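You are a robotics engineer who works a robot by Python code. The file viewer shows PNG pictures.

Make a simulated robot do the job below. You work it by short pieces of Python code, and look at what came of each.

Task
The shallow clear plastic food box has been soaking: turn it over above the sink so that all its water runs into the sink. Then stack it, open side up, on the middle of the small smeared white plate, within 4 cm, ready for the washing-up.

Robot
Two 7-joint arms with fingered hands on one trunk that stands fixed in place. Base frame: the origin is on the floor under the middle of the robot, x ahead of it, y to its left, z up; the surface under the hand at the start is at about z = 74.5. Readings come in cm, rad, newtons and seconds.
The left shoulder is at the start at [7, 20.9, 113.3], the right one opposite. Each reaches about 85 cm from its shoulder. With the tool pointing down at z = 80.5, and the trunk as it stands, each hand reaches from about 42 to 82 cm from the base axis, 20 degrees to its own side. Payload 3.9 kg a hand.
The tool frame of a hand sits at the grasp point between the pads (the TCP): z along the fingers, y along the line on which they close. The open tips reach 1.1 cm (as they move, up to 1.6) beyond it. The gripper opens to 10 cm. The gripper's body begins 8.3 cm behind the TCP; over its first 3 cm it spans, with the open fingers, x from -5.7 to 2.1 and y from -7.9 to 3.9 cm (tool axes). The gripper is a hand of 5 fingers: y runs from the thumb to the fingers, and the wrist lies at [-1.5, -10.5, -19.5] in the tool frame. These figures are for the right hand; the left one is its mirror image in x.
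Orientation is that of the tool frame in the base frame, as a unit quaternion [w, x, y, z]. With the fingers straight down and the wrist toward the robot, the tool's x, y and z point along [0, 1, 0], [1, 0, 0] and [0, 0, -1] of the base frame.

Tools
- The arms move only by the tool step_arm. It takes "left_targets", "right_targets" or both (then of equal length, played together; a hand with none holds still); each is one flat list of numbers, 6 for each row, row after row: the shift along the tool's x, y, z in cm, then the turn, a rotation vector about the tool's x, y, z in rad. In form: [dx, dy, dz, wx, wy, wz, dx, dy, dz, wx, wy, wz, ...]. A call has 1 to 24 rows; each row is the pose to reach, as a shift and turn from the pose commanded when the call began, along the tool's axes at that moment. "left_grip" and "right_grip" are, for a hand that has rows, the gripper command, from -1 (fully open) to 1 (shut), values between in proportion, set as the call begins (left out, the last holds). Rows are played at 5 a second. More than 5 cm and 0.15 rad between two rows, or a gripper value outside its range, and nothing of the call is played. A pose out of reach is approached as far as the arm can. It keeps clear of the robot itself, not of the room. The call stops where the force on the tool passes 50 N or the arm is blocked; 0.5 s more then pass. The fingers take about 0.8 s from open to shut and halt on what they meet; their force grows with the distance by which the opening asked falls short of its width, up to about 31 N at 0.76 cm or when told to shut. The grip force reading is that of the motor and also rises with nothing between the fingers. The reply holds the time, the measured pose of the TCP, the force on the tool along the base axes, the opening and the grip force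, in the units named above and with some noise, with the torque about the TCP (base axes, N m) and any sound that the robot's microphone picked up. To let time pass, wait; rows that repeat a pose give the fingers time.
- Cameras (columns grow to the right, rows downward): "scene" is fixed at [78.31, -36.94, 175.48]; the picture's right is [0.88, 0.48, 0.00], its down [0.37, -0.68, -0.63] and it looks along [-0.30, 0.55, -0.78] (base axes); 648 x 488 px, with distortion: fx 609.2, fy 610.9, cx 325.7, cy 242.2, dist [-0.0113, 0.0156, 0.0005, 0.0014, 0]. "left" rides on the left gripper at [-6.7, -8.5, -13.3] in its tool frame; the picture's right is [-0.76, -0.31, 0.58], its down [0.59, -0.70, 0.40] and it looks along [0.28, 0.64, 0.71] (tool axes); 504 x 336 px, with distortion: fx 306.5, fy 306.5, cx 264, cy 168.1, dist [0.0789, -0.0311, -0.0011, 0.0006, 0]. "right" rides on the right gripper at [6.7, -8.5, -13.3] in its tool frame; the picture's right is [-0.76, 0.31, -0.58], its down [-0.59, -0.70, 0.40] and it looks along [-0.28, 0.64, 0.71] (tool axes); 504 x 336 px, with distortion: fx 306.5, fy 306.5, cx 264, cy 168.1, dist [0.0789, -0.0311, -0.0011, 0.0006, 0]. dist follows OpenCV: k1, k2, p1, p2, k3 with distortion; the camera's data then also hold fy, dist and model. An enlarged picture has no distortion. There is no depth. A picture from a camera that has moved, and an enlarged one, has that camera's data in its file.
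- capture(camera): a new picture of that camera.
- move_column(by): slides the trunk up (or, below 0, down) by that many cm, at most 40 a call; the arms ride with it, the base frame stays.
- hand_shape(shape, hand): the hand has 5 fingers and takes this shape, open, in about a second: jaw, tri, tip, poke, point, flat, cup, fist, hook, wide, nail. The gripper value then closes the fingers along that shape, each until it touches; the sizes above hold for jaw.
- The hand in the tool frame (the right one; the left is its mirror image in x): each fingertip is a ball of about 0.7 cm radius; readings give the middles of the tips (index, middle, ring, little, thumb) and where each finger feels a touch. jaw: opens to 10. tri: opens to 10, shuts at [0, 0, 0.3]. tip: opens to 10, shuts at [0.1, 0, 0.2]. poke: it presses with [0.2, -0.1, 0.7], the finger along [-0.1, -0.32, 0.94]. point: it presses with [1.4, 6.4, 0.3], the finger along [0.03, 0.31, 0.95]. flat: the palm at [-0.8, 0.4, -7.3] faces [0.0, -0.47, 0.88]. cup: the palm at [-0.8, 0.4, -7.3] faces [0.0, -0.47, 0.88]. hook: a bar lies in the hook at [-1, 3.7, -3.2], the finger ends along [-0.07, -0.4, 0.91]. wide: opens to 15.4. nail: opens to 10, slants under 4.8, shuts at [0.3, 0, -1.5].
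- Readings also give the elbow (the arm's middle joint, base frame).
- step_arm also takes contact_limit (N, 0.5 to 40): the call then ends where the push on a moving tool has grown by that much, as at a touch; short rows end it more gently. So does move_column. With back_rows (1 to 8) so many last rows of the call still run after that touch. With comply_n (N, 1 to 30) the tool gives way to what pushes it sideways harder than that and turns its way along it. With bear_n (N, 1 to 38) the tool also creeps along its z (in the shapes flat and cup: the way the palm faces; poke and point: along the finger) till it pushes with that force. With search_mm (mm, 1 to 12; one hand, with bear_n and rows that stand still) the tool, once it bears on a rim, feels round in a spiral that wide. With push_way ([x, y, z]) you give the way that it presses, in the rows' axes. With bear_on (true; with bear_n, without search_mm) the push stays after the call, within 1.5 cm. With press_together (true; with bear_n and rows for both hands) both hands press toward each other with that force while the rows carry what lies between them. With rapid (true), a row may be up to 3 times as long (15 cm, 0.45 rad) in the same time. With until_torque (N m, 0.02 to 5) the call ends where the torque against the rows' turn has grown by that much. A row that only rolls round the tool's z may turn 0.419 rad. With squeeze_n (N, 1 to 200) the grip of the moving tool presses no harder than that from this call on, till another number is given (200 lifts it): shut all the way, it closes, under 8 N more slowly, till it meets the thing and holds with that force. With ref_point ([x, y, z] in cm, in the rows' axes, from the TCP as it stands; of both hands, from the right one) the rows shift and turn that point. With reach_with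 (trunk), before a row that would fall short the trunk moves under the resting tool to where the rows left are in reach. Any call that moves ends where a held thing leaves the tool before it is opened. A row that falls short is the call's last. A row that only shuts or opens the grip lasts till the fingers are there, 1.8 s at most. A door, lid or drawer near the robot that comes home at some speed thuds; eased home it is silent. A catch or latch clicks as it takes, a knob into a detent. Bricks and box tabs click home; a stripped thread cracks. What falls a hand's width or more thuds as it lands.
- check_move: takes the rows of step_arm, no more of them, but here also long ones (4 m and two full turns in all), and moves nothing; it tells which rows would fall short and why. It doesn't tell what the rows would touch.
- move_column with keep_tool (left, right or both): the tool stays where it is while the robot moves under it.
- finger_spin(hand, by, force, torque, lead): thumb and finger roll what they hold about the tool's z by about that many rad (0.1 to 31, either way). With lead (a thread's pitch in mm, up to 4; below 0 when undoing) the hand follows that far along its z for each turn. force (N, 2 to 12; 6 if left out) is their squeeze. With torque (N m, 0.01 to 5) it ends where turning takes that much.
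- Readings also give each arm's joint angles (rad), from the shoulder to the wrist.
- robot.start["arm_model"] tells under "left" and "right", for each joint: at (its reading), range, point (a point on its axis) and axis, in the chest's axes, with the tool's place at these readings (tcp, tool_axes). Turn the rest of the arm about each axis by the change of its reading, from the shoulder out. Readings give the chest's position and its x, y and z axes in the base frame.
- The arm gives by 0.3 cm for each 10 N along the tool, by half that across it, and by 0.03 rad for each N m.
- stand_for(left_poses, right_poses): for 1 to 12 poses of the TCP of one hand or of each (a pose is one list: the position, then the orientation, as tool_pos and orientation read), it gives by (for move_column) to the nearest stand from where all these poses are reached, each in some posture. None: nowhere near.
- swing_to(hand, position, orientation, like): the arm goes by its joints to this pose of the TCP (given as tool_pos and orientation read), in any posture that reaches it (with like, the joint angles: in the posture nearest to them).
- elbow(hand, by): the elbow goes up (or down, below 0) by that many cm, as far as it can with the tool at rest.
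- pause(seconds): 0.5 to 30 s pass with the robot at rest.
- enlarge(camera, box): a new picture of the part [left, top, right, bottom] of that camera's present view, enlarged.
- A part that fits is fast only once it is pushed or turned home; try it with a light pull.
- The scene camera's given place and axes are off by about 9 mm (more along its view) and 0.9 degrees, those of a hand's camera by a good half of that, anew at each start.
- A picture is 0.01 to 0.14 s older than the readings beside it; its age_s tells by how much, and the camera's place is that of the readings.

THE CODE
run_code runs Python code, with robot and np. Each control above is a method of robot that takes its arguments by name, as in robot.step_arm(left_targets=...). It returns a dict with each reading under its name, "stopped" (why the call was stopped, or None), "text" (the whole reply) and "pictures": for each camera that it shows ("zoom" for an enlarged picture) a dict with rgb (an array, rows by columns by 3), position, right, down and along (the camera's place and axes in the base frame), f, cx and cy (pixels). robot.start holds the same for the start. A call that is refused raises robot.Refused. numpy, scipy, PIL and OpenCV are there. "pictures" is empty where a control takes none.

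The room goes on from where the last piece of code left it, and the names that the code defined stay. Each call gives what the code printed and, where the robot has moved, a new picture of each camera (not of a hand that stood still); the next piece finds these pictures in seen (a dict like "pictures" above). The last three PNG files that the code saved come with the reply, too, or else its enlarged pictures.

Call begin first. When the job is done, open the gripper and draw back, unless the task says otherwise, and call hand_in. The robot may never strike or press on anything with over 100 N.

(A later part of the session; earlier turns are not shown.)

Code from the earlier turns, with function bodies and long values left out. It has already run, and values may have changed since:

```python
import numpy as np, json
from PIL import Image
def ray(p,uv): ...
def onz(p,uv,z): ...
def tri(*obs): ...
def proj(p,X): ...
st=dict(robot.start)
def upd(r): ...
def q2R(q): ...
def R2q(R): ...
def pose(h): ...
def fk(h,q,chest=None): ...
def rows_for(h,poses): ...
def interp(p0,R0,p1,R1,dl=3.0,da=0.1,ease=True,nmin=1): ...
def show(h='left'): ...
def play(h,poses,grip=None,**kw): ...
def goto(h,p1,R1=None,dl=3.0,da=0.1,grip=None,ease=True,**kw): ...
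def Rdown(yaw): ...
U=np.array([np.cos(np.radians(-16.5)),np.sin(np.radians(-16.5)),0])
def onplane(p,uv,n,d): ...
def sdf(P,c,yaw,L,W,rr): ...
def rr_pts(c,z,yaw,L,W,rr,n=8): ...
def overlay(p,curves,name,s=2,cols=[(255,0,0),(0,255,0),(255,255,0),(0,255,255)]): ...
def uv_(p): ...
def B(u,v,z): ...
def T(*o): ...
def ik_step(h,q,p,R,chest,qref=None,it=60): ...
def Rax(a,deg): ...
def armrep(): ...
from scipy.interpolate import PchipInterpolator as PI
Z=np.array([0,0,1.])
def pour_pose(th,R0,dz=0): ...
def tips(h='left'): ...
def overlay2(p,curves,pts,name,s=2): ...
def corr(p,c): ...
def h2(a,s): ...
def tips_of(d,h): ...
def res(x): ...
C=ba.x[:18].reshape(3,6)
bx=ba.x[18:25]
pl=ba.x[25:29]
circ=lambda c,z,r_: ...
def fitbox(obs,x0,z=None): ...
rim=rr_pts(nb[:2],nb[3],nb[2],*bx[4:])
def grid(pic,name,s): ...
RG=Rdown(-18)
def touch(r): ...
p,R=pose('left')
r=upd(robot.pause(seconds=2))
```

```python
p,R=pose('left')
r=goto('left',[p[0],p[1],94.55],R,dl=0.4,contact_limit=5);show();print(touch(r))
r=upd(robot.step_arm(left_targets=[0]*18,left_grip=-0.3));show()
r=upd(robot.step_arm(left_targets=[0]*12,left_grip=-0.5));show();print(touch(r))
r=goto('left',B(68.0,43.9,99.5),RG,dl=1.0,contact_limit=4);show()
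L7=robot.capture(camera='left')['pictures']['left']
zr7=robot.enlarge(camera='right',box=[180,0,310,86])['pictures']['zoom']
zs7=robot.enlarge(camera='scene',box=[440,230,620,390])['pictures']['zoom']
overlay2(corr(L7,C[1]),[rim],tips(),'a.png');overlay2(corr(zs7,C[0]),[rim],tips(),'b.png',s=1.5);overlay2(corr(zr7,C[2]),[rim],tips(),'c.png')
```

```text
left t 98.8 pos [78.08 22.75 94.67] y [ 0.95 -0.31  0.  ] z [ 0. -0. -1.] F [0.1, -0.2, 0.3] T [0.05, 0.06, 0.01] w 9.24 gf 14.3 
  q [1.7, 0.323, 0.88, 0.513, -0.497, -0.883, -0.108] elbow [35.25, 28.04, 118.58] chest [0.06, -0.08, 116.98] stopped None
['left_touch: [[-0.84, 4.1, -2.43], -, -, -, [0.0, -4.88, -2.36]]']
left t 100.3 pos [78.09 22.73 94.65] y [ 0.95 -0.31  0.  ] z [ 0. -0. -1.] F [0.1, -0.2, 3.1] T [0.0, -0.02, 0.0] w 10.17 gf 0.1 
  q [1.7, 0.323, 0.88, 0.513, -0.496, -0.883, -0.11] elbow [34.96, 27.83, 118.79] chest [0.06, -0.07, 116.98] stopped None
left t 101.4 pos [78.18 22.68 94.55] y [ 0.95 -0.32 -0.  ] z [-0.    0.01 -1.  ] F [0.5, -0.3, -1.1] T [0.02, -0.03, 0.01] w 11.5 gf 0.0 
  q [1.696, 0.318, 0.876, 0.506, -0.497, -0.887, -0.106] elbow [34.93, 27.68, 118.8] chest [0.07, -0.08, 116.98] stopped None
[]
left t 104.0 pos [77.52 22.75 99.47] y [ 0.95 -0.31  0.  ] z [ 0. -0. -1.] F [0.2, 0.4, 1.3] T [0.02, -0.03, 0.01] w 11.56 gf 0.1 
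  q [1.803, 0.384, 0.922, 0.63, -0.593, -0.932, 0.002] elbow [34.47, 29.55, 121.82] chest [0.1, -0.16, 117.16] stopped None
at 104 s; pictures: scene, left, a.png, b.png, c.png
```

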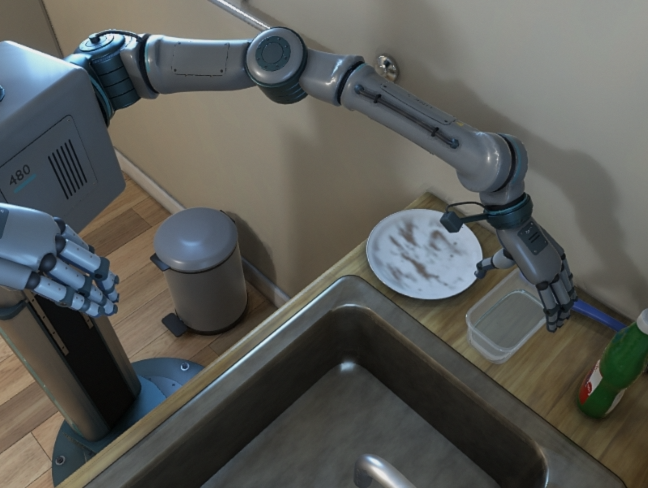

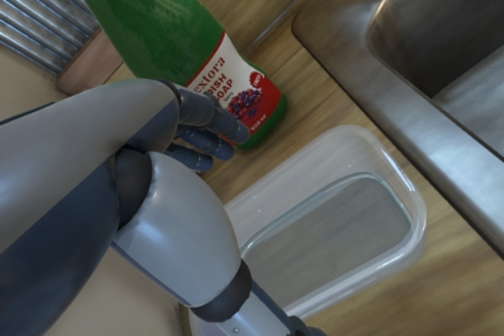

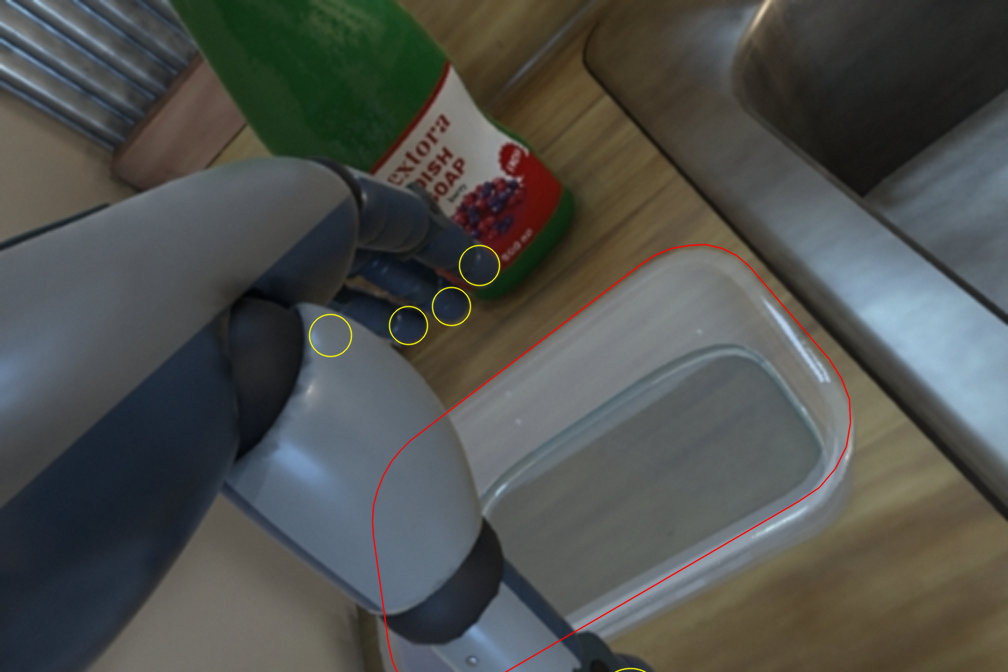

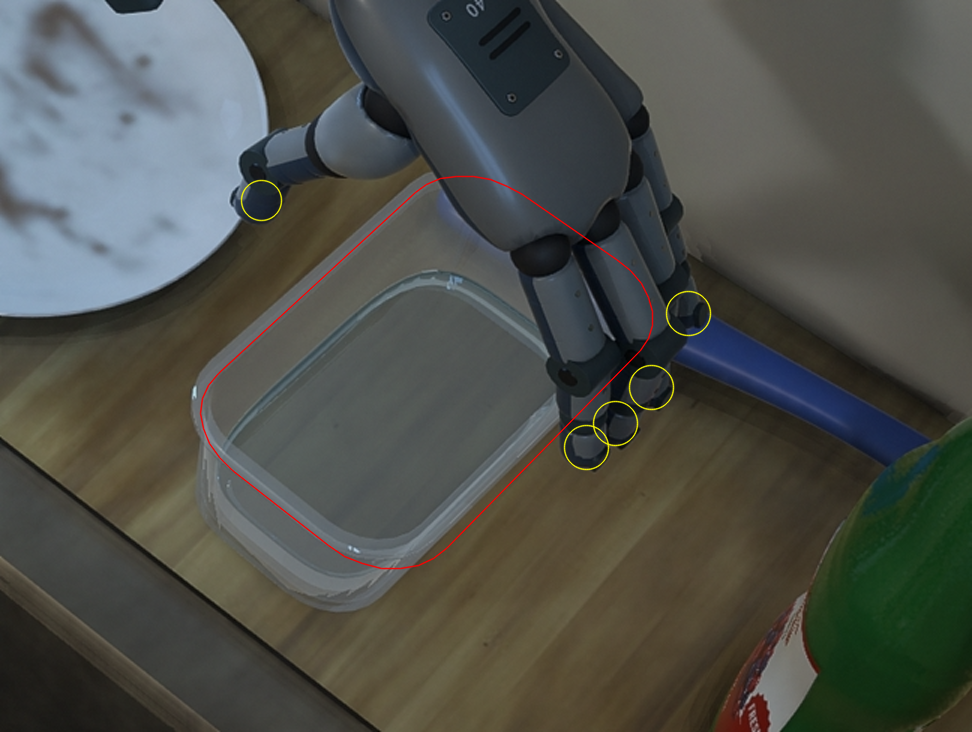

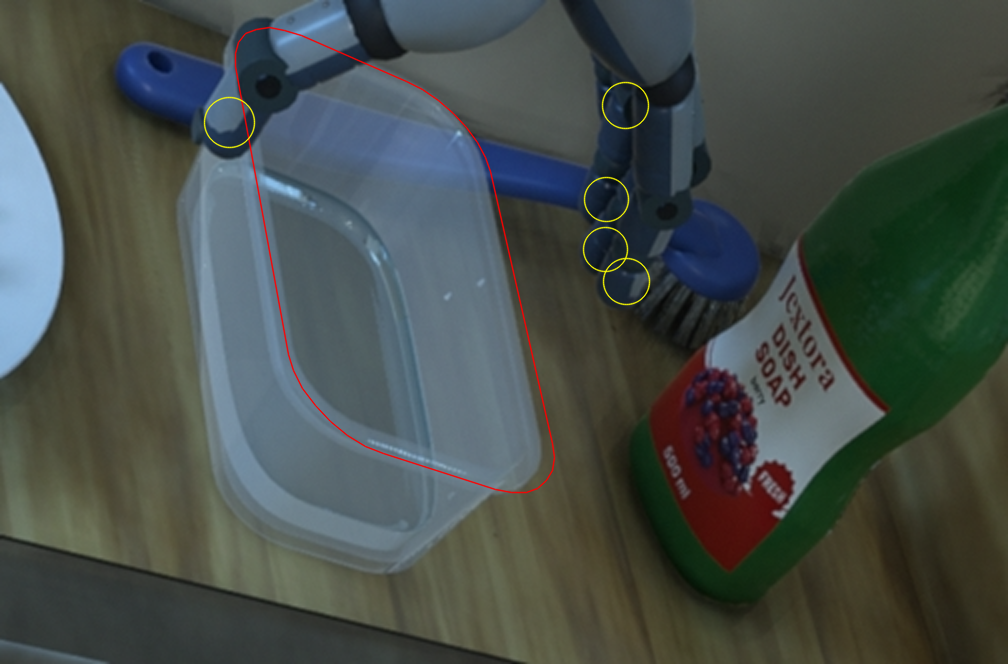

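```python
nb,e=fitbox([(0,zs7,h2([(192,402),(203,372),(300,280),(400,192),(430,173),(225,458),(500,465),(440,527),(390,560)],1.5)),
 (1,L7,h2([(450,412),(550,340),(640,268),(690,249),(735,262),(795,330),(845,400),(853,450),(825,503),(720,565),(610,628)],2)),
 (2,zr7,h2([(400,68),(465,125),(495,215),(520,345),(540,445),(530,475)],2))],[78,23,-0.29,96.85],96.9)
print(nb,uv_([nb[0],nb[1],nb[3]]),np.degrees(nb[2]),e)
bu,bv,_=uv_([nb[0],nb[1],nb[3]])
RG=Rdown(np.degrees(nb[2])+3)
goto('left',B(bu+0.05,bv-0.4,98.5),RG,dl=1.0,grip=-0.4)
r=goto('left',B(bu+0.05,bv-0.4,96.2),RG,dl=0.7,contact_limit=3);show();print(touch(r))
r=upd(robot.step_arm(left_targets=[0]*12,left_grip=-0.25,squeeze_n=4));print(r['left_grip_width'],touch(r))
r=upd(robot.step_arm(left_targets=[0]*6,left_grip=1,squeeze_n=4));show();print(touch(r),r['left_fingertips'])
r=upd(robot.step_arm(left_targets=[0]*18,left_grip=1,squeeze_n=10));show();print(touch(r),r['left_fingertips'])
r=upd(robot.step_arm(left_targets=[0]*18,left_grip=1,squeeze_n=18));show();print(touch(r),r['left_fingertips'])
zr8=robot.enlarge(camera='right',box=[190,10,280,70])['pictures']['zoom']
zl8=robot.enlarge(camera='left',box=[160,80,310,180])['pictures']['zoom']
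zs8=robot.enlarge(camera='scene',box=[460,250,590,370])['pictures']['zoom']
```

```text
[77.82 23.63 -0.33 96.91] [67.91 44.76 96.91] -18.85159766054063 0.9421681048565047
left t 106.4 pos [77.9  23.07 96.32] y [ 0.96 -0.27 -0.  ] z [ 0.    0.01 -1.  ] F [-0.3, 0.4, 0.2] T [0.02, -0.04, 0.0] w 10.69 gf 0.1 
  q [1.738, 0.353, 0.902, 0.571, -0.593, -0.888, -0.002] elbow [34.8, 28.72, 119.98] chest [0.1, -0.15, 117.16] stopped None
[]
9.7 []
left t 108.5 pos [77.88 23.04 96.29] y [ 0.96 -0.27 -0.  ] z [-0.    0.01 -1.  ] F [0.8, 0.3, -0.1] T [-0.01, 0.0, 0.02] w 9.13 gf 2.0 
  q [1.738, 0.353, 0.902, 0.572, -0.593, -0.888, -0.002] elbow [34.8, 28.72, 119.98] chest [0.1, -0.15, 117.16] stopped None
['left_touch: [-, [1.07, 4.31, -0.2], -, -, [0.0, -4.9, -0.04]]'] [[-0.59, 5.12, 0.1], [1.17, 4.79, 0.39], [2.68, 5.16, 0.13], [4.34, 4.52, -1.56], [0.01, -5.51, 0.38]]
left t 109.3 pos [77.91 23.02 96.27] y [ 0.96 -0.27 -0.  ] z [-0.    0.01 -1.  ] F [-1.2, -0.2, 0.6] T [-0.06, -0.08, -0.05] w 8.73 gf 10.5 
  q [1.738, 0.354, 0.902, 0.574, -0.593, -0.887, -0.002] elbow [34.8, 28.72, 119.98] chest [0.11, -0.15, 117.16] stopped None
['left_touch: [[-0.59, 4.16, -0.83], [1.08, 4.38, -0.21], [2.79, 4.46, -0.63], -, [0.01, -4.76, -0.16]]'] [[-0.61, 5.01, 0.23], [1.11, 4.71, 0.44], [2.73, 5.06, 0.03], [4.31, 4.34, -1.67], [0.0, -5.1, 0.33]]
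left t 110.0 pos [77.9  23.03 96.29] y [ 0.96 -0.27 -0.  ] z [ 0.    0.01 -1.  ] F [0.0, -0.4, -0.1] T [-0.07, -0.06, 0.0] w 8.6 gf 18.3 
  q [1.738, 0.354, 0.902, 0.576, -0.595, -0.885, -0.003] elbow [34.5, 28.69, 119.92] chest [0.1, -0.15, 117.16] stopped None
['left_touch: [[-0.73, 4.16, -0.87], [1.12, 4.33, -0.13], [2.79, 4.35, -0.56], -, [-0.01, -4.77, -0.24]]'] [[-0.55, 4.86, 0.22], [1.05, 4.55, 0.4], [2.72, 5.06, 0.04], [4.31, 4.34, -1.67], [0.0, -5.1, 0.33]]
at 110 s; pictures: scene, left, 116_zoom.png, 117_zoom.png, 118_zoom.png
```

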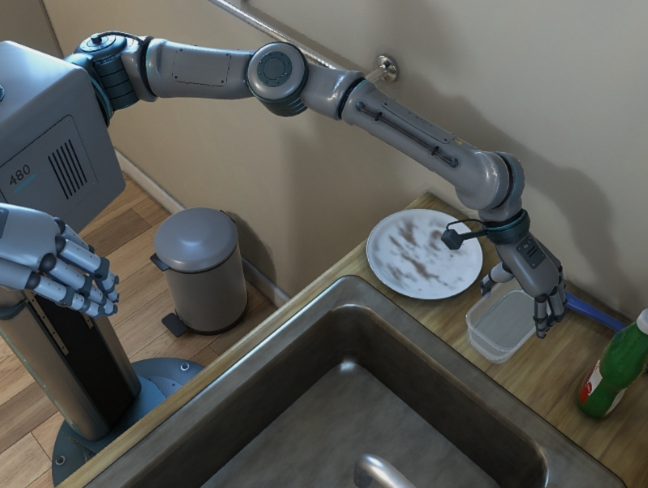

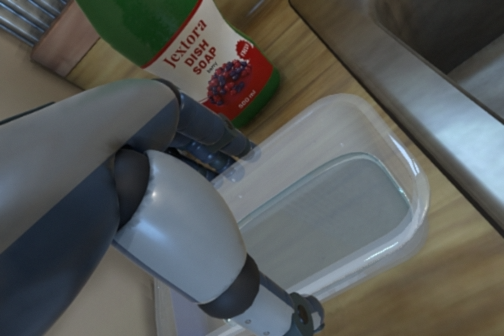

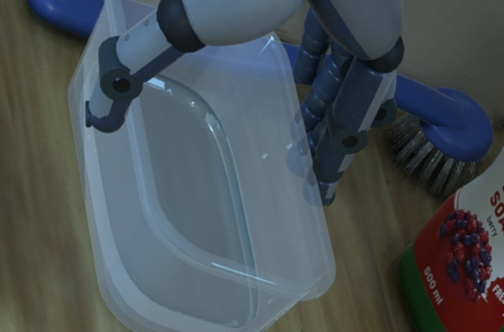

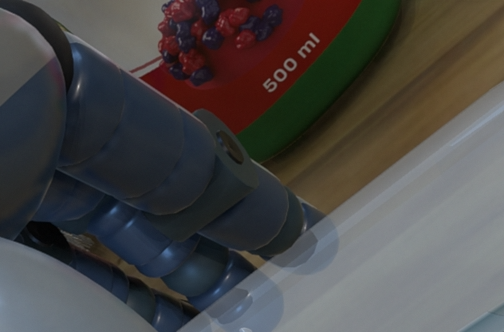

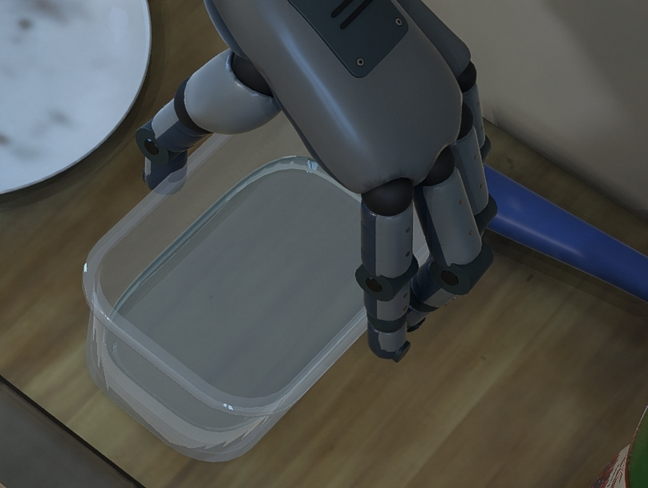

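```python
pg,Rg=pose('left')
Lg=robot.capture(camera='left')['pictures']['left']
r=goto('left',pg+[0,0,2.5],Rg,dl=0.6);show();print(touch(r))
La=robot.capture(camera='left')['pictures']['left']
if not r['stopped']:
    r=goto('left',pg+[0,0,2.8]-0.5*U,Rax(U,-8)@Rg,da=0.03);show();print(touch(r))
    r=upd(robot.pause(seconds=1.5));print(touch(r),r['left_contact_force'])
    Lb=robot.capture(camera='left')['pictures']['left']
    r=goto('left',pg+[0,0,2.8]-0.5*U,Rg,da=0.03);show();print(touch(r))
    Lc=robot.capture(camera='left')['pictures']['left']
    Image.fromarray(np.vstack([np.hstack([Lg['rgb'],La['rgb']]),np.hstack([Lb['rgb'],Lc['rgb']])])).save('a.png')
```

```text
left t 111.7 pos [78.   23.3  98.69] y [ 0.96 -0.27 -0.  ] z [-0.    0.01 -1.  ] F [-0.4, -0.5, -1.9] T [0.02, -0.02, -0.01] w 8.49 gf 18.1 
  q [1.777, 0.351, 0.901, 0.565, -0.574, -0.937, 0.016] elbow [34.82, 28.78, 121.07] chest [0.13, -0.15, 117.16] stopped None
['left_touch: [[-0.59, 4.2, -0.72], [1.24, 4.18, -0.2], [2.8, 4.31, -0.54], -, [-0.04, -4.8, -0.27]]']
left t 113.4 pos [77.53 23.14 99.14] y [ 0.96 -0.27 -0.  ] z [-0.04 -0.13 -0.99] F [-0.7, -0.2, -1.4] T [-0.01, -0.03, -0.01] w 8.51 gf 17.6 
  q [1.728, 0.36, 0.997, 0.469, -0.449, -1.04, -0.026] elbow [34.84, 28.77, 119.99] chest [0.14, -0.14, 117.16] stopped None
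['left_touch: [[-0.57, 4.15, -0.74], [1.16, 4.32, -0.17], [2.8, 4.33, -0.61], -, [0.06, -4.76, -0.29]]']
['left_touch: [[-0.52, 4.1, -0.73], [1.14, 4.27, -0.22], [2.73, 4.34, -0.55], -, [0.01, -4.75, -0.33]]'] [0.7, 0.7, -2.8]
left t 116.8 pos [77.33 23.07 99.09] y [ 0.96 -0.27  0.  ] z [ 0.  0. -1.] F [0.5, 0.1, -1.9] T [-0.01, 0.0, 0.0] w 8.63 gf 18.3 
  q [1.834, 0.396, 0.859, 0.686, -0.599, -0.888, 0.051] elbow [34.24, 29.55, 122.46] chest [0.12, -0.14, 117.16] stopped None
['left_touch: [[-0.69, 4.14, -0.73], [1.08, 4.34, -0.19], [2.8, 4.43, -0.52], -, [0.0, -4.68, -0.32]]']
at 117 s; pictures: scene, left, a.png
```

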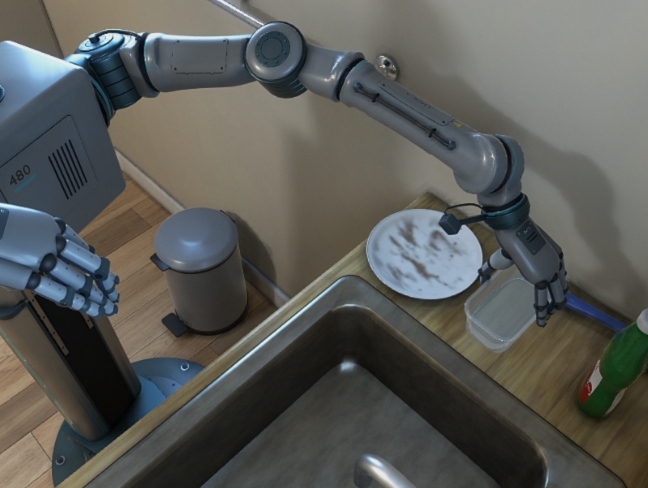

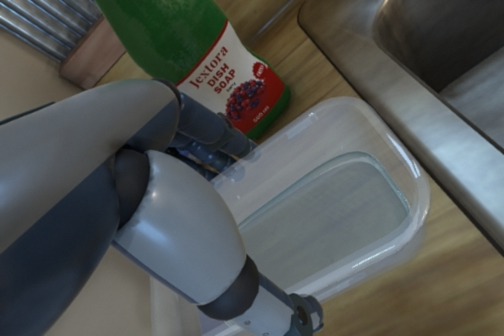

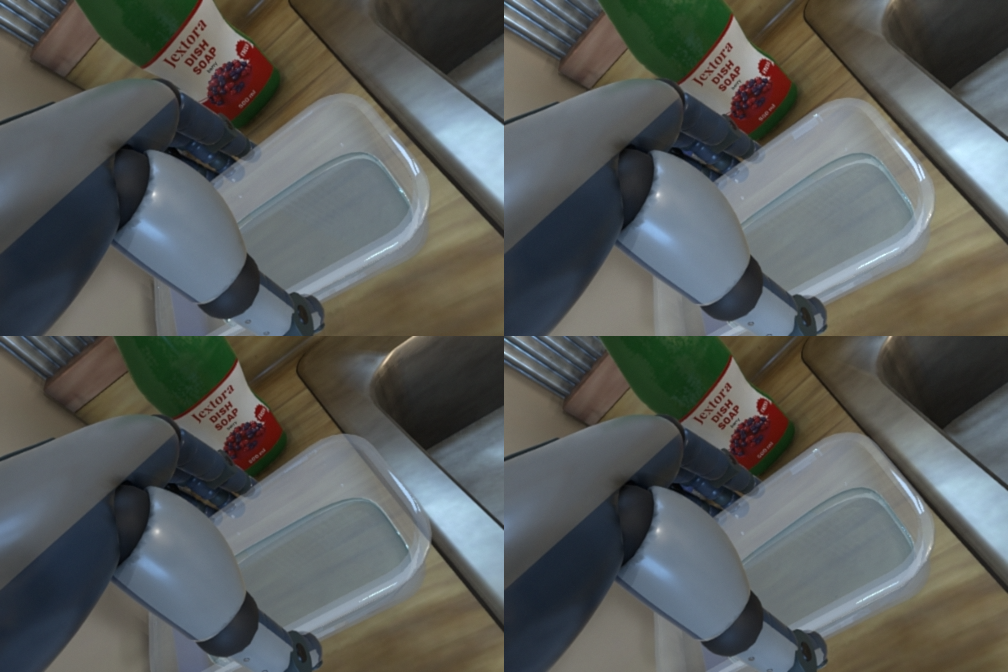

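```python
def pour_pose(th,R0,dz=0):
    v=PI([0,50,90,180],[11,11,14,16])(th)
    z=PI([0,50,90,120,150,180],[101,101.5,106,112,120,126])(th)
    return B(59,float(v),float(z)+dz),Rax(Z,-18)@Rax(U,-th)@R0
r=goto('left',B(66,42.5,102.5),Rg,dl=1.0);armrep();print(touch(r))
if not r['stopped']:
    r=goto('left',B(62,26,102.5),Rax(Z,-9)@Rg,dl=1.3);armrep();print(touch(r))
if not r['stopped']:
    r=goto('left',*pour_pose(0,Rg),dl=1.3);armrep();print(touch(r))
show()
print(robot.check_move(left_targets=rows_for('left',[pour_pose(t,Rg) for t in range(10,181,10)]))['text'])
```

```text
elbow [ 22.33  39.25 126.09] wrist [ 55.62  43.59 122.01] q [1.986, 0.447, 0.787, 0.887, -0.639, -0.876, 0.164] F [-0.2, 0.0, -2.4]
['left_touch: [[-0.73, 4.21, -0.72], [1.07, 4.31, -0.21], [2.85, 4.44, -0.56], -, [0.02, -4.78, -0.36]]']
   elbow [ 20.45  36.83 132.16] wrist [ 51.79  29.22 121.96] q [2.239, 0.367, 0.686, 1.398, -0.799, -0.665, 0.438] F [-0.3, 0.0, -1.7]
['left_touch: [[-0.7, 4.3, -0.66], [1.15, 4.38, -0.09], [2.85, 4.43, -0.74], -, [0.06, -4.86, -0.3]]']
   elbow [ 22.27  29.52 134.72] wrist [ 49.57  15.41 120.6 ] q [2.318, 0.103, 0.71, 1.527, -0.852, -0.534, 0.632] F [0.5, 0.5, -2.2]
['left_touch: [[-0.56, 4.27, -0.64], [1.07, 4.37, -0.08], [2.79, 4.41, -0.71], -, [0.03, -4.69, -0.24]]']
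left t 127.1 pos [ 59.92  -6.35 101.02] y [ 0.83 -0.55 -0.  ] z [-0.  0. -1.] F [0.5, 0.5, -2.2] T [-0.03, 0.0, -0.05] w 8.63 gf 18.2 
  q [2.318, 0.103, 0.71, 1.527, -0.852, -0.534, 0.632] elbow [29.79, 22.07, 135.04] chest [0.04, 0.07, 116.76] stopped None
every row is in reach
left fingertips at the last pose, as now bent (base frame): [[65.3, -3.8, 126.3], [64.1, -5.0, 126.5], [63.4, -6.5, 126.2], [62.0, -7.5, 124.5], [56.7, 1.5, 126.4]]
at 127 s; pictures: scene, left
```

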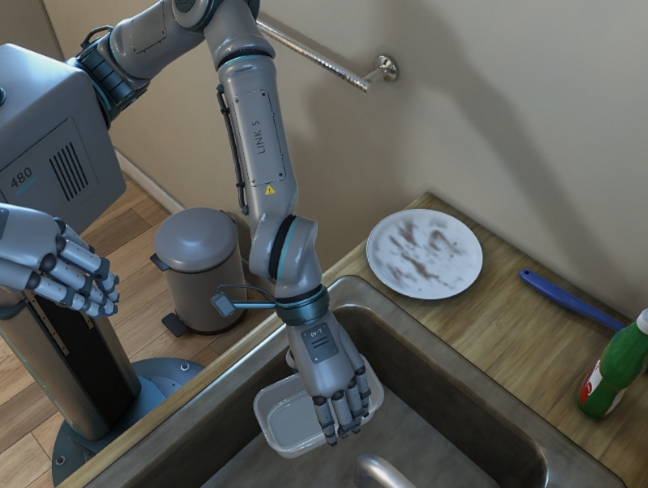

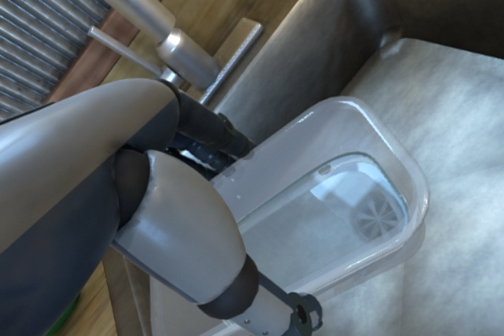

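```python
def tip(a,b,step=1.5):
    n=int(np.ceil(abs(b-a)/step));r=None
    r=play('left',[pour_pose(t,Rg) for t in np.linspace(a,b,n+1)[1:]],contact_limit=10);armrep();print(b,touch(r));return r
r=tip(0,30,2)
if not r['stopped']: r=tip(30,55,1.2)
zr=robot.enlarge(camera='right',box=[110,60,320,200])['pictures']['zoom']
zs_=robot.enlarge(camera='scene',box=[230,320,450,488])['pictures']['zoom']
show()
```

```text
elbow [ 22.58  39.14 125.33] wrist [ 52.13  24.61 117.63] q [1.939, 0.449, 1.065, 1.415, -0.553, -0.679, 0.302] F [-0.4, 0.1, -0.9]
30 ['left_touch: [[-0.56, 4.27, -0.76], [1.11, 4.4, -0.04], [2.72, 4.47, -0.72], -, [-0.01, -4.72, -0.31]]']
   elbow [ 22.53  41.12 117.72] wrist [ 54.04  30.3  111.92] q [1.628, 0.531, 1.332, 1.255, -0.195, -0.855, 0.117] F [-0.2, -1.0, -1.1]
55 ['left_touch: [[-0.61, 4.3, -0.62], [1.15, 4.37, -0.05], [2.78, 4.36, -0.79], -, [-0.02, -4.66, -0.29]]']
left t 135.8 pos [ 59.85  -6.1  101.72] y [ 0.83 -0.56 -0.02] z [-0.46 -0.67 -0.58] F [-0.2, -1.0, -1.1] T [0.0, -0.04, 0.0] w 8.59 gf 17.8 
  q [1.628, 0.531, 1.332, 1.255, -0.195, -0.855, 0.117] elbow [33.28, 33.06, 117.71] chest [-0.02, 0.06, 116.92] stopped None
at 137 s; pictures: scene, left, 136_zoom.png, 137_zoom.png
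```

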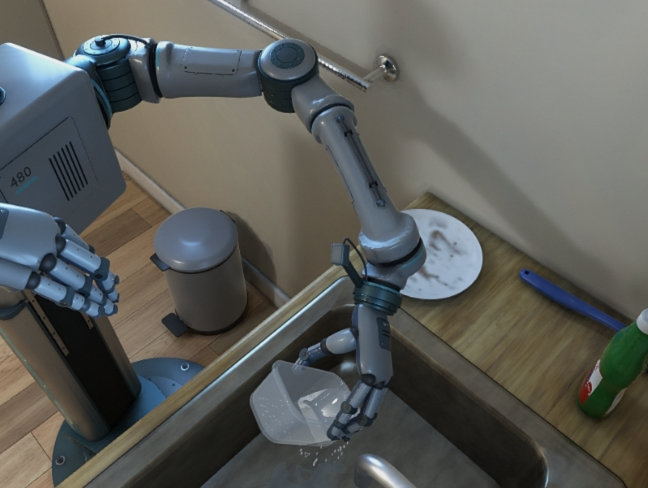

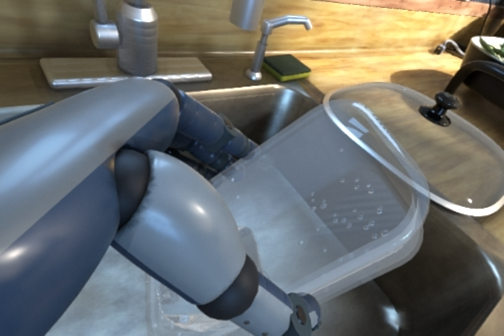

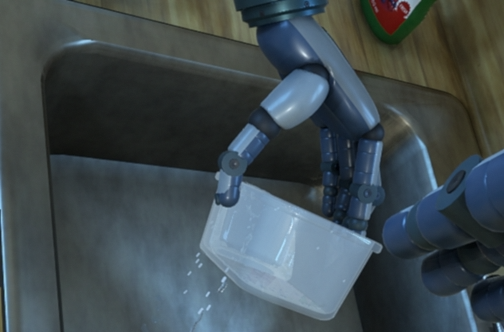

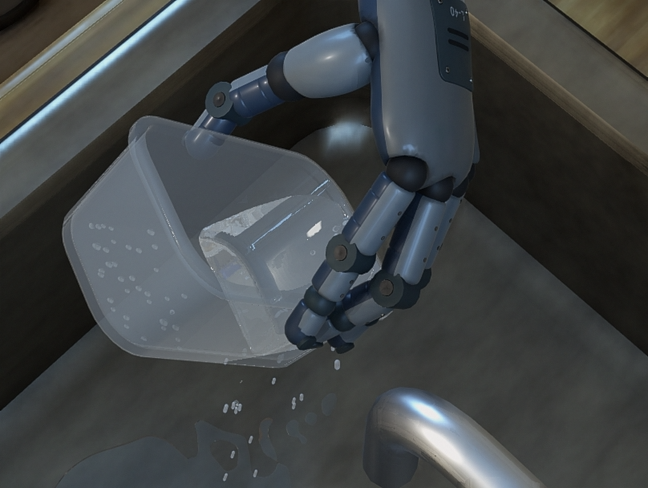

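```python
r=tip(55,80,1.1)
if not r['stopped']:
    upd(robot.pause(seconds=1.5))
    r=tip(80,110,1.5)
    upd(robot.pause(seconds=3))
zr=robot.enlarge(camera='right',box=[110,40,320,180])['pictures']['zoom']
zs_=robot.enlarge(camera='scene',box=[230,300,470,488])['pictures']['zoom']
show()
```

```text
elbow [ 21.95  41.3  112.57] wrist [ 54.64  34.99 106.65] q [1.408, 0.546, 1.534, 1.105, 0.161, -1.094, 0.093] F [0.0, 0.2, -0.7]
80 ['left_touch: [[-0.59, 4.24, -0.56], [1.01, 4.42, -0.07], [2.78, 4.39, -0.94], -, [-0.01, -4.7, -0.29]]']
   elbow [ 21.83  39.76 108.09] wrist [ 54.73  34.92 101.95] q [1.211, 0.494, 1.751, 1.021, 0.482, -1.257, 0.222] F [-0.1, -0.6, -0.2]
110 ['left_touch: [[-0.62, 4.31, -0.6], [1.14, 4.42, -0.14], [2.93, 4.53, -0.82], -, [-0.01, -4.66, -0.33]]']
left t 154.4 pos [ 60.73  -2.58 109.82] y [ 0.82 -0.58 -0.01] z [-0.54 -0.77  0.34] F [0.5, 0.1, -1.1] T [0.0, -0.02, 0.03] w 8.72 gf 18.2 
  q [1.211, 0.494, 1.751, 1.021, 0.482, -1.257, 0.222] elbow [32.04, 32.32, 108.06] chest [-0.01, -0.03, 117.01] stopped None
at 154 s; pictures: scene, left, 143_zoom.png, 144_zoom.png
```

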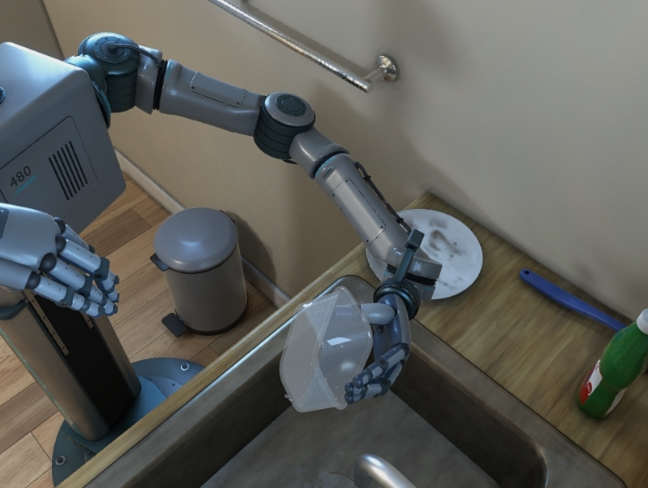

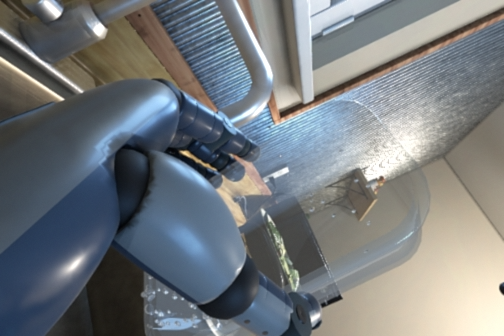

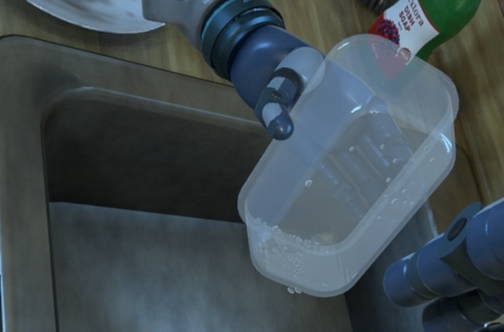

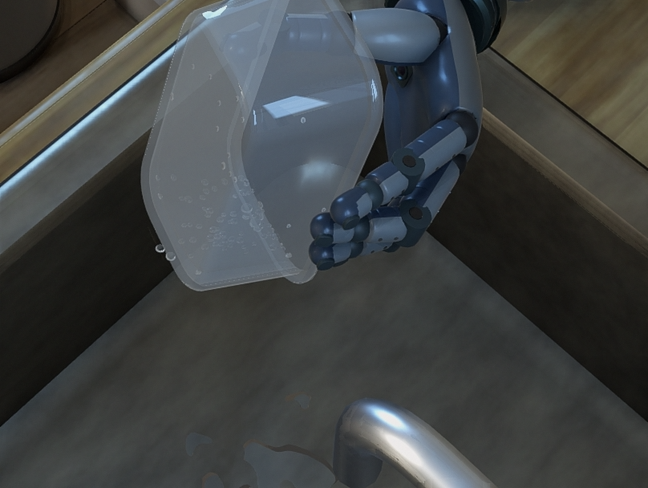

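```python
r=tip(110,140,2)
if not r['stopped']:
    upd(robot.pause(seconds=5))
    r=tip(140,178,2)
    r=upd(robot.pause(seconds=5));print(touch(r))
zs_=robot.enlarge(camera='scene',box=[230,230,470,430])['pictures']['zoom']
show()
```

```text
elbow [ 20.5   39.43 104.98] wrist [ 52.7   29.64 101.71] q [1.065, 0.492, 1.929, 1.222, 0.768, -1.091, 0.206] F [0.1, 1.3, -1.0]
140 ['left_touch: [[-0.53, 4.27, -0.58], [1.13, 4.43, -0.23], [2.79, 4.46, -0.86], -, [0.04, -4.68, -0.25]]']
   elbow [19.53 34.23 98.49] wrist [ 48.62  18.81 106.21] q [0.791, 0.3, 2.286, 1.541, 1.15, -0.75, -0.148] F [0.2, -1.3, -0.2]
178 ['left_touch: [[-0.54, 4.31, -0.67], [1.14, 4.4, -0.21], [2.82, 4.37, -0.75], -, [0.07, -4.73, -0.39]]']
['left_touch: [[-0.61, 4.34, -0.63], [1.11, 4.47, -0.16], [2.83, 4.42, -0.76], -, [-0.02, -4.74, -0.42]]']
left t 172.4 pos [ 60.91  -1.27 125.63] y [ 0.82 -0.58 -0.  ] z [-0.02 -0.03  1.  ] F [0.5, -0.2, 0.0] T [0.01, -0.02, -0.04] w 8.65 gf 18.2 
  q [0.792, 0.3, 2.285, 1.539, 1.148, -0.75, -0.148] elbow [28.6, 27.44, 98.39] chest [0.04, 0.04, 116.92] stopped None
at 172 s; pictures: scene, left, 150_zoom.png
```

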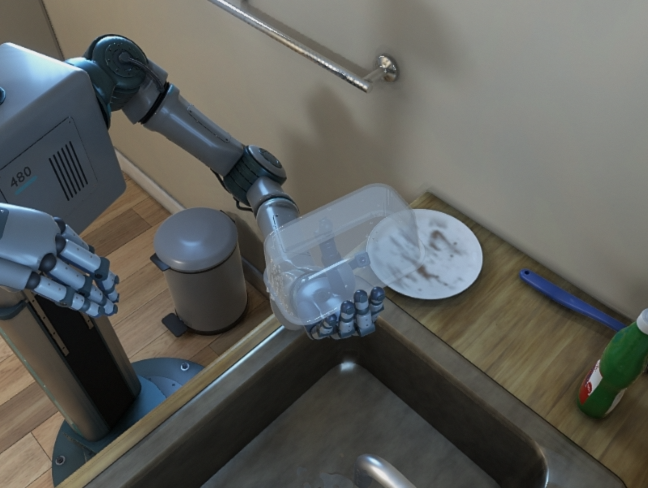

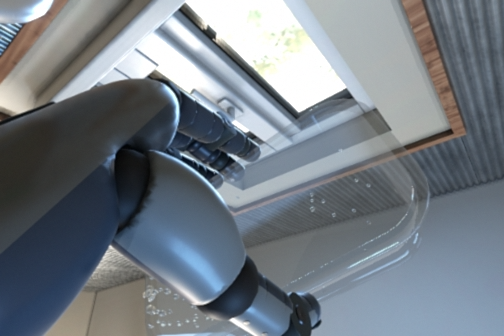

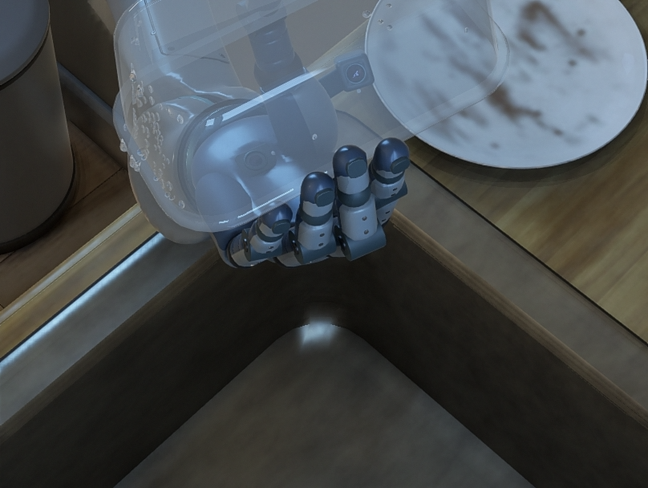

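```python
upd(robot.pause(seconds=4))
r=tip(178,135,2.5)
if not r['stopped']:
    p,R=pour_pose(135,Rg)
    r=play('left',[(p+[0,0,d],R) for d in (2,2,0,0,2,2,0,0,2,2,0,0)]);print(touch(r))
    upd(robot.pause(seconds=4))
    za=robot.enlarge(camera='right',box=[110,20,320,160])['pictures']['zoom']
    for a,b in ((135,90),(90,45),(45,0)):
        r=tip(a,b,3)
        if r['stopped']:break
    upd(robot.pause(seconds=3))
zr=robot.enlarge(camera='right',box=[130,100,300,213])['pictures']['zoom']
zs_=robot.enlarge(camera='scene',box=[230,320,450,488])['pictures']['zoom']
show()
```

```text
elbow [ 20.77  39.5  105.28] wrist [ 53.23  30.87 101.3 ] q [1.084, 0.489, 1.908, 1.173, 0.712, -1.141, 0.232] F [0.4, -0.3, -0.4]
135 ['left_touch: [[-0.58, 4.41, -0.54], [1.13, 4.37, -0.09], [2.83, 4.46, -0.91], -, [0.0, -4.69, -0.42]]']
['left_touch: [[-0.6, 4.38, -0.54], [1.05, 4.39, -0.11], [2.8, 4.49, -0.92], -, [0.03, -4.62, -0.42]]']
   elbow [ 22.34  40.46 110.92] wrist [ 55.24  35.9  104.55] q [1.34, 0.513, 1.597, 1.019, 0.304, -1.196, 0.131] F [0.3, -0.4, -0.7]
90 ['left_touch: [[-0.59, 4.43, -0.63], [1.2, 4.4, -0.13], [2.77, 4.5, -0.91], -, [0.0, -4.64, -0.4]]']
   elbow [ 22.68  40.63 120.41] wrist [ 53.58  28.25 114.41] q [1.731, 0.513, 1.248, 1.312, -0.349, -0.794, 0.176] F [0.8, 0.2, -0.7]
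45 ['left_touch: [[-0.57, 4.38, -0.67], [1.07, 4.39, -0.11], [2.82, 4.44, -0.79], -, [0.07, -4.71, -0.31]]']
   elbow [ 22.2   29.56 134.82] wrist [ 49.27  15.23 120.48] q [2.316, 0.11, 0.714, 1.541, -0.885, -0.532, 0.653] F [-0.3, -0.2, -1.6]
0 ['left_touch: [[-0.59, 4.44, -0.59], [1.06, 4.37, -0.14], [2.73, 4.54, -0.78], -, [0.06, -4.74, -0.35]]']
left t 201.6 pos [ 59.62  -6.34 100.98] y [ 0.83 -0.55  0.  ] z [ 0.01  0.01 -1.  ] F [-0.5, 1.0, -0.4] T [-0.01, -0.04, 0.0] w 8.83 gf 17.9 
  q [2.316, 0.112, 0.716, 1.541, -0.885, -0.532, 0.653] elbow [29.82, 22.31, 134.62] chest [-0.01, -0.01, 116.9] stopped None
at 202 s; pictures: scene, left, 156_zoom.png, 161_zoom.png, 162_zoom.png
```

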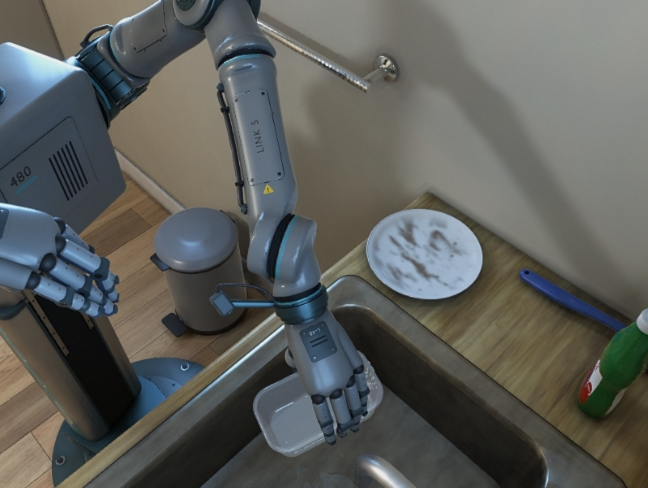

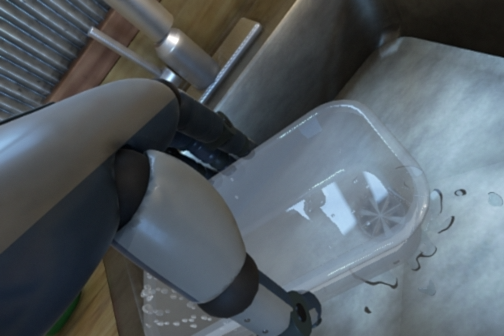

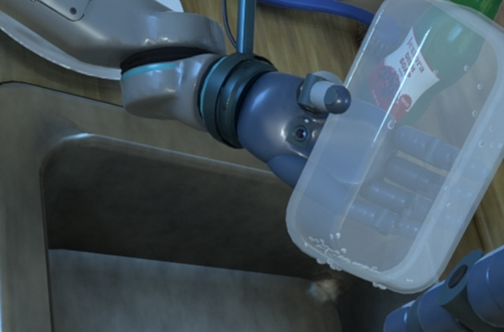

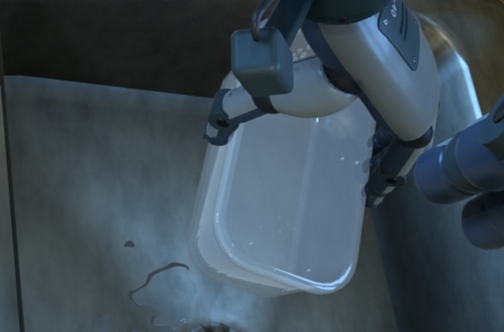

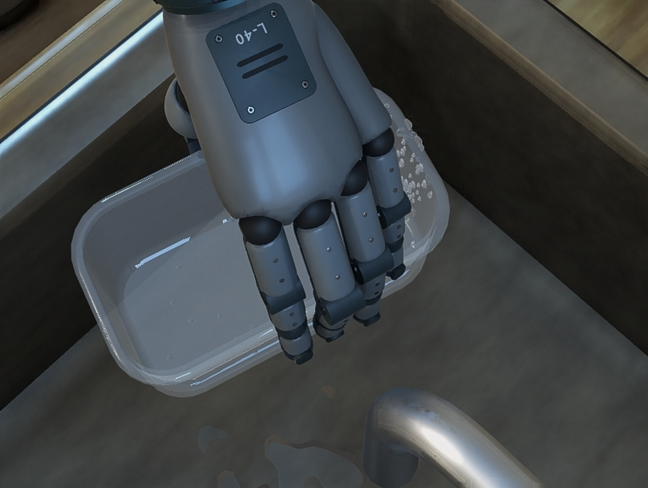

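```python
RP=Rdown(-14)
r=goto('left',B(55,28,104),Rdown(-22),dl=2);armrep()
if not r['stopped']:
    r=goto('left',B(51,39,103.5),RP,dl=1.5,contact_limit=6);armrep()
if not r['stopped'] and np.array(st['left_elbow'])[2]>124:
    r=goto('left',B(49.7,45.5,102),RP,dl=1.5,contact_limit=6);armrep()
show();print(touch(r))
L9=robot.capture(camera='left')['pictures']['left']
zs9=robot.enlarge(camera='scene',box=[340,170,520,320])['pictures']['zoom']
zr9=robot.enlarge(camera='right',box=[70,0,220,100])['pictures']['zoom']
p,R=pose('left');c=p+R@[0.4,-0.15,-0.6]
rim=rr_pts(c[:2],c[2],np.radians(-17),*bx[4:]);pc=circ(pl,pl[2],pl[3])
overlay2(corr(L9,C[1]),[rim,pc],tips(),'a.png');overlay2(corr(zs9,C[0]),[rim,pc],tips(),'b.png',s=1.5);overlay2(corr(zr9,C[2]),[rim,pc],tips(),'c.png')
```

```text
elbow [ 14.51  38.48 136.35] wrist [ 44.7   30.56 123.34] q [2.496, 0.478, 0.527, 1.73, -0.904, -0.576, 0.585] F [0.6, -0.2, -0.6]
   elbow [  9.11  43.02 135.03] wrist [ 40.59  40.16 123.01] q [2.606, 0.702, 0.363, 1.777, -0.949, -0.614, 0.524] F [0.2, -0.4, -0.5]
   elbow [  7.05  45.81 132.12] wrist [ 39.16  46.37 121.51] q [2.585, 0.853, 0.337, 1.707, -0.944, -0.649, 0.354] F [0.7, 0.6, -0.7]
left t 213.6 pos [ 60.54  29.38 101.96] y [ 0.97 -0.24  0.  ] z [ 0. -0. -1.] F [0.7, 0.6, -0.7] T [0.01, -0.02, 0.01] w 8.74 gf 17.8 
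  q [2.585, 0.853, 0.337, 1.707, -0.944, -0.649, 0.354] elbow [19.71, 42.19, 132.12] chest [-0.01, -0.01, 116.88] stopped None
['left_touch: [[-0.6, 4.38, -0.56], [1.02, 4.53, -0.13], [2.79, 4.44, -0.77], -, [0.03, -4.72, -0.39]]']
at 214 s; pictures: scene, left, a.png, b.png, c.png
```

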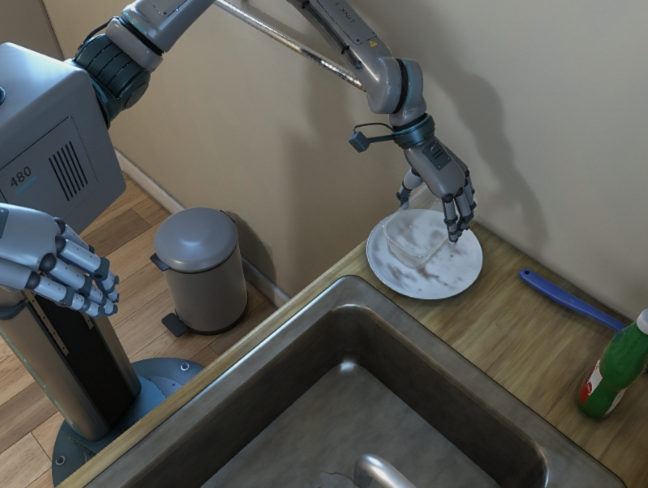

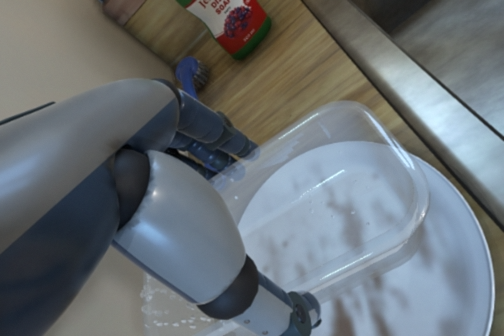

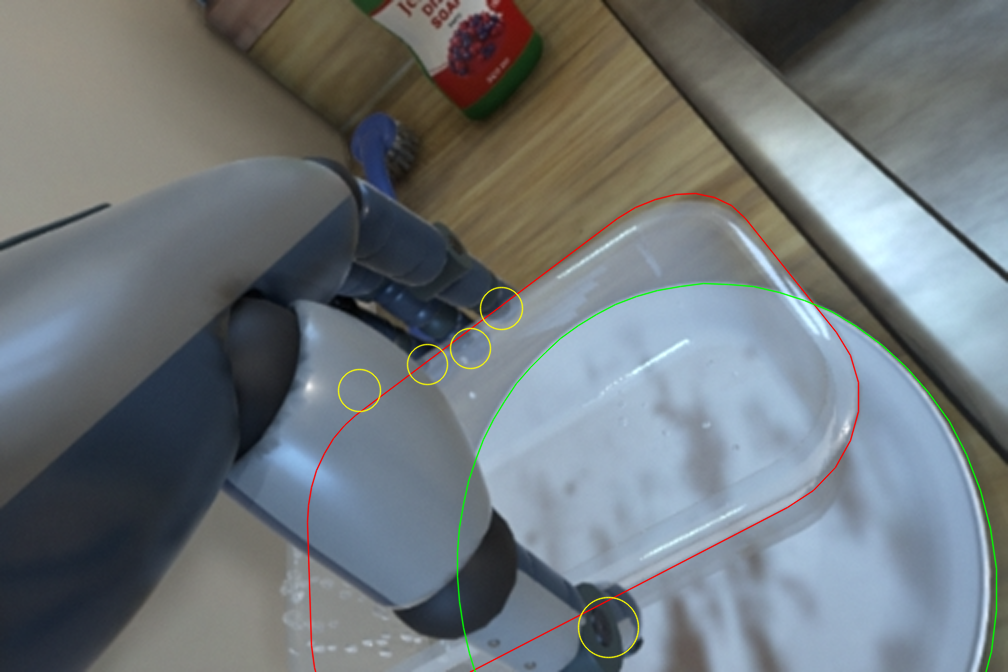

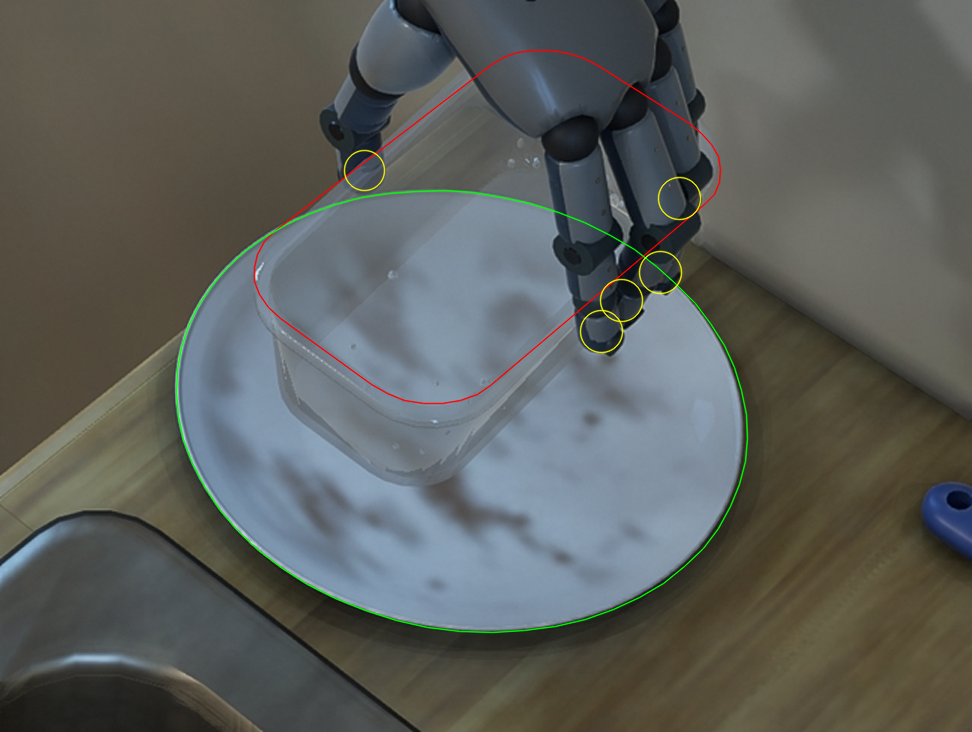

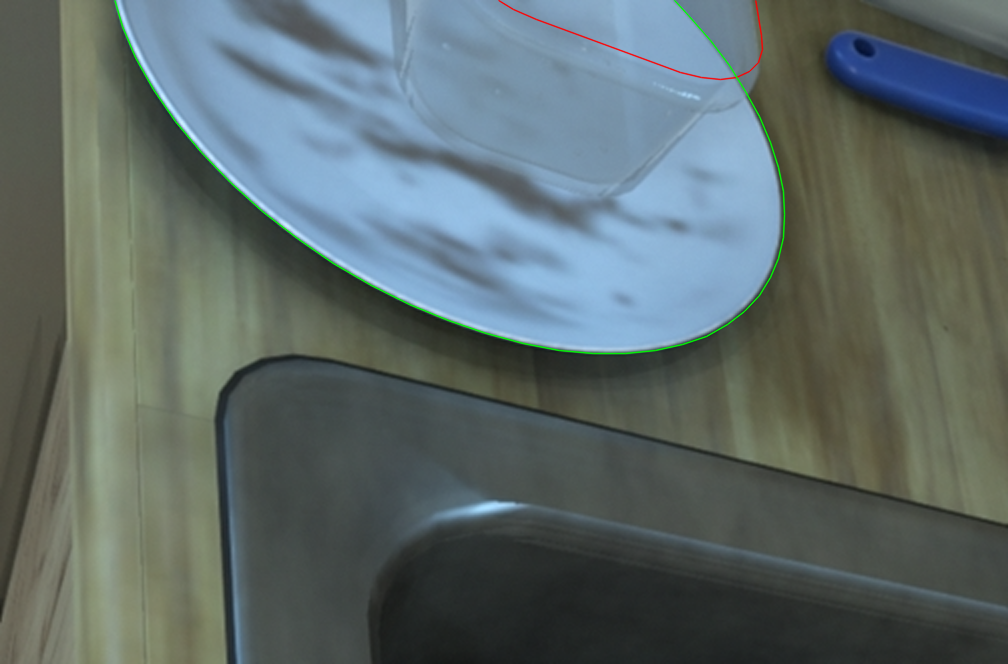

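```python
RP2=Rax(U,-4)@RP
goto('left',B(49.7,45.55,100),RP2,dl=1.0,da=0.03,contact_limit=3);show();armrep()
r=goto('left',B(49.7,45.55,96.2),RP2,dl=0.2,ease=False,contact_limit=2.5);show();armrep();print(touch(r))
r=upd(robot.pause(seconds=1));print(r['left_contact_force'],r['left_torque'])
zs9=robot.enlarge(camera='scene',box=[350,185,500,315])['pictures']['zoom']
zr9=robot.enlarge(camera='right',box=[80,0,200,80])['pictures']['zoom']
```

```text
left t 215.0 pos [ 60.73  29.75 100.05] y [ 0.97 -0.24 -0.  ] z [-0.02 -0.06 -1.  ] F [0.4, 0.2, -0.5] T [0.0, -0.02, -0.02] w 8.74 gf 18.3 
  q [2.512, 0.908, 0.375, 1.672, -0.888, -0.641, 0.279] elbow [20.39, 42.64, 130.38] chest [0.02, 0.01, 116.89] stopped None
   elbow [  7.17  46.89 130.29] wrist [ 39.18  48.05 119.43] q [2.512, 0.908, 0.375, 1.672, -0.888, -0.641, 0.279] F [0.4, 0.2, -0.5]
STOPPED stopped in row 18 (left hand): the force on the tool changed by as much as was asked; the commanded pose now lies on the row's line, as far along as the tool got
left t 219.1 pos [60.6  29.62 97.24] y [ 0.97 -0.24  0.  ] z [-0.02 -0.07 -1.  ] F [-0.4, 0.7, 0.1] T [-0.06, 0.01, -0.01] w 8.57 gf 18.7 
  q [2.457, 0.916, 0.374, 1.684, -0.955, -0.574, 0.291] elbow [21.06, 42.82, 129.32] chest [0.01, 0.01, 116.78] stopped stopped in row 18 (left hand): the force on the tool changed by as much as was asked; the commanded pose now lies on the row's line, as far along as the tool got
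   elbow [  7.7   47.2  129.29] wrist [ 39.03  47.93 116.58] q [2.457, 0.916, 0.374, 1.684, -0.955, -0.574, 0.291] F [-0.4, 0.7, 0.1]
['left_touch: [[-0.57, 4.43, -0.52], [1.16, 4.35, -0.17], [2.83, 4.43, -0.85], -, [0.04, -4.69, -0.54]]']
[0.5, 0.1, 0.1] [-0.03, 0.01, 0.02]
at 220 s; pictures: scene, left, 174_zoom.png, 175_zoom.png
```

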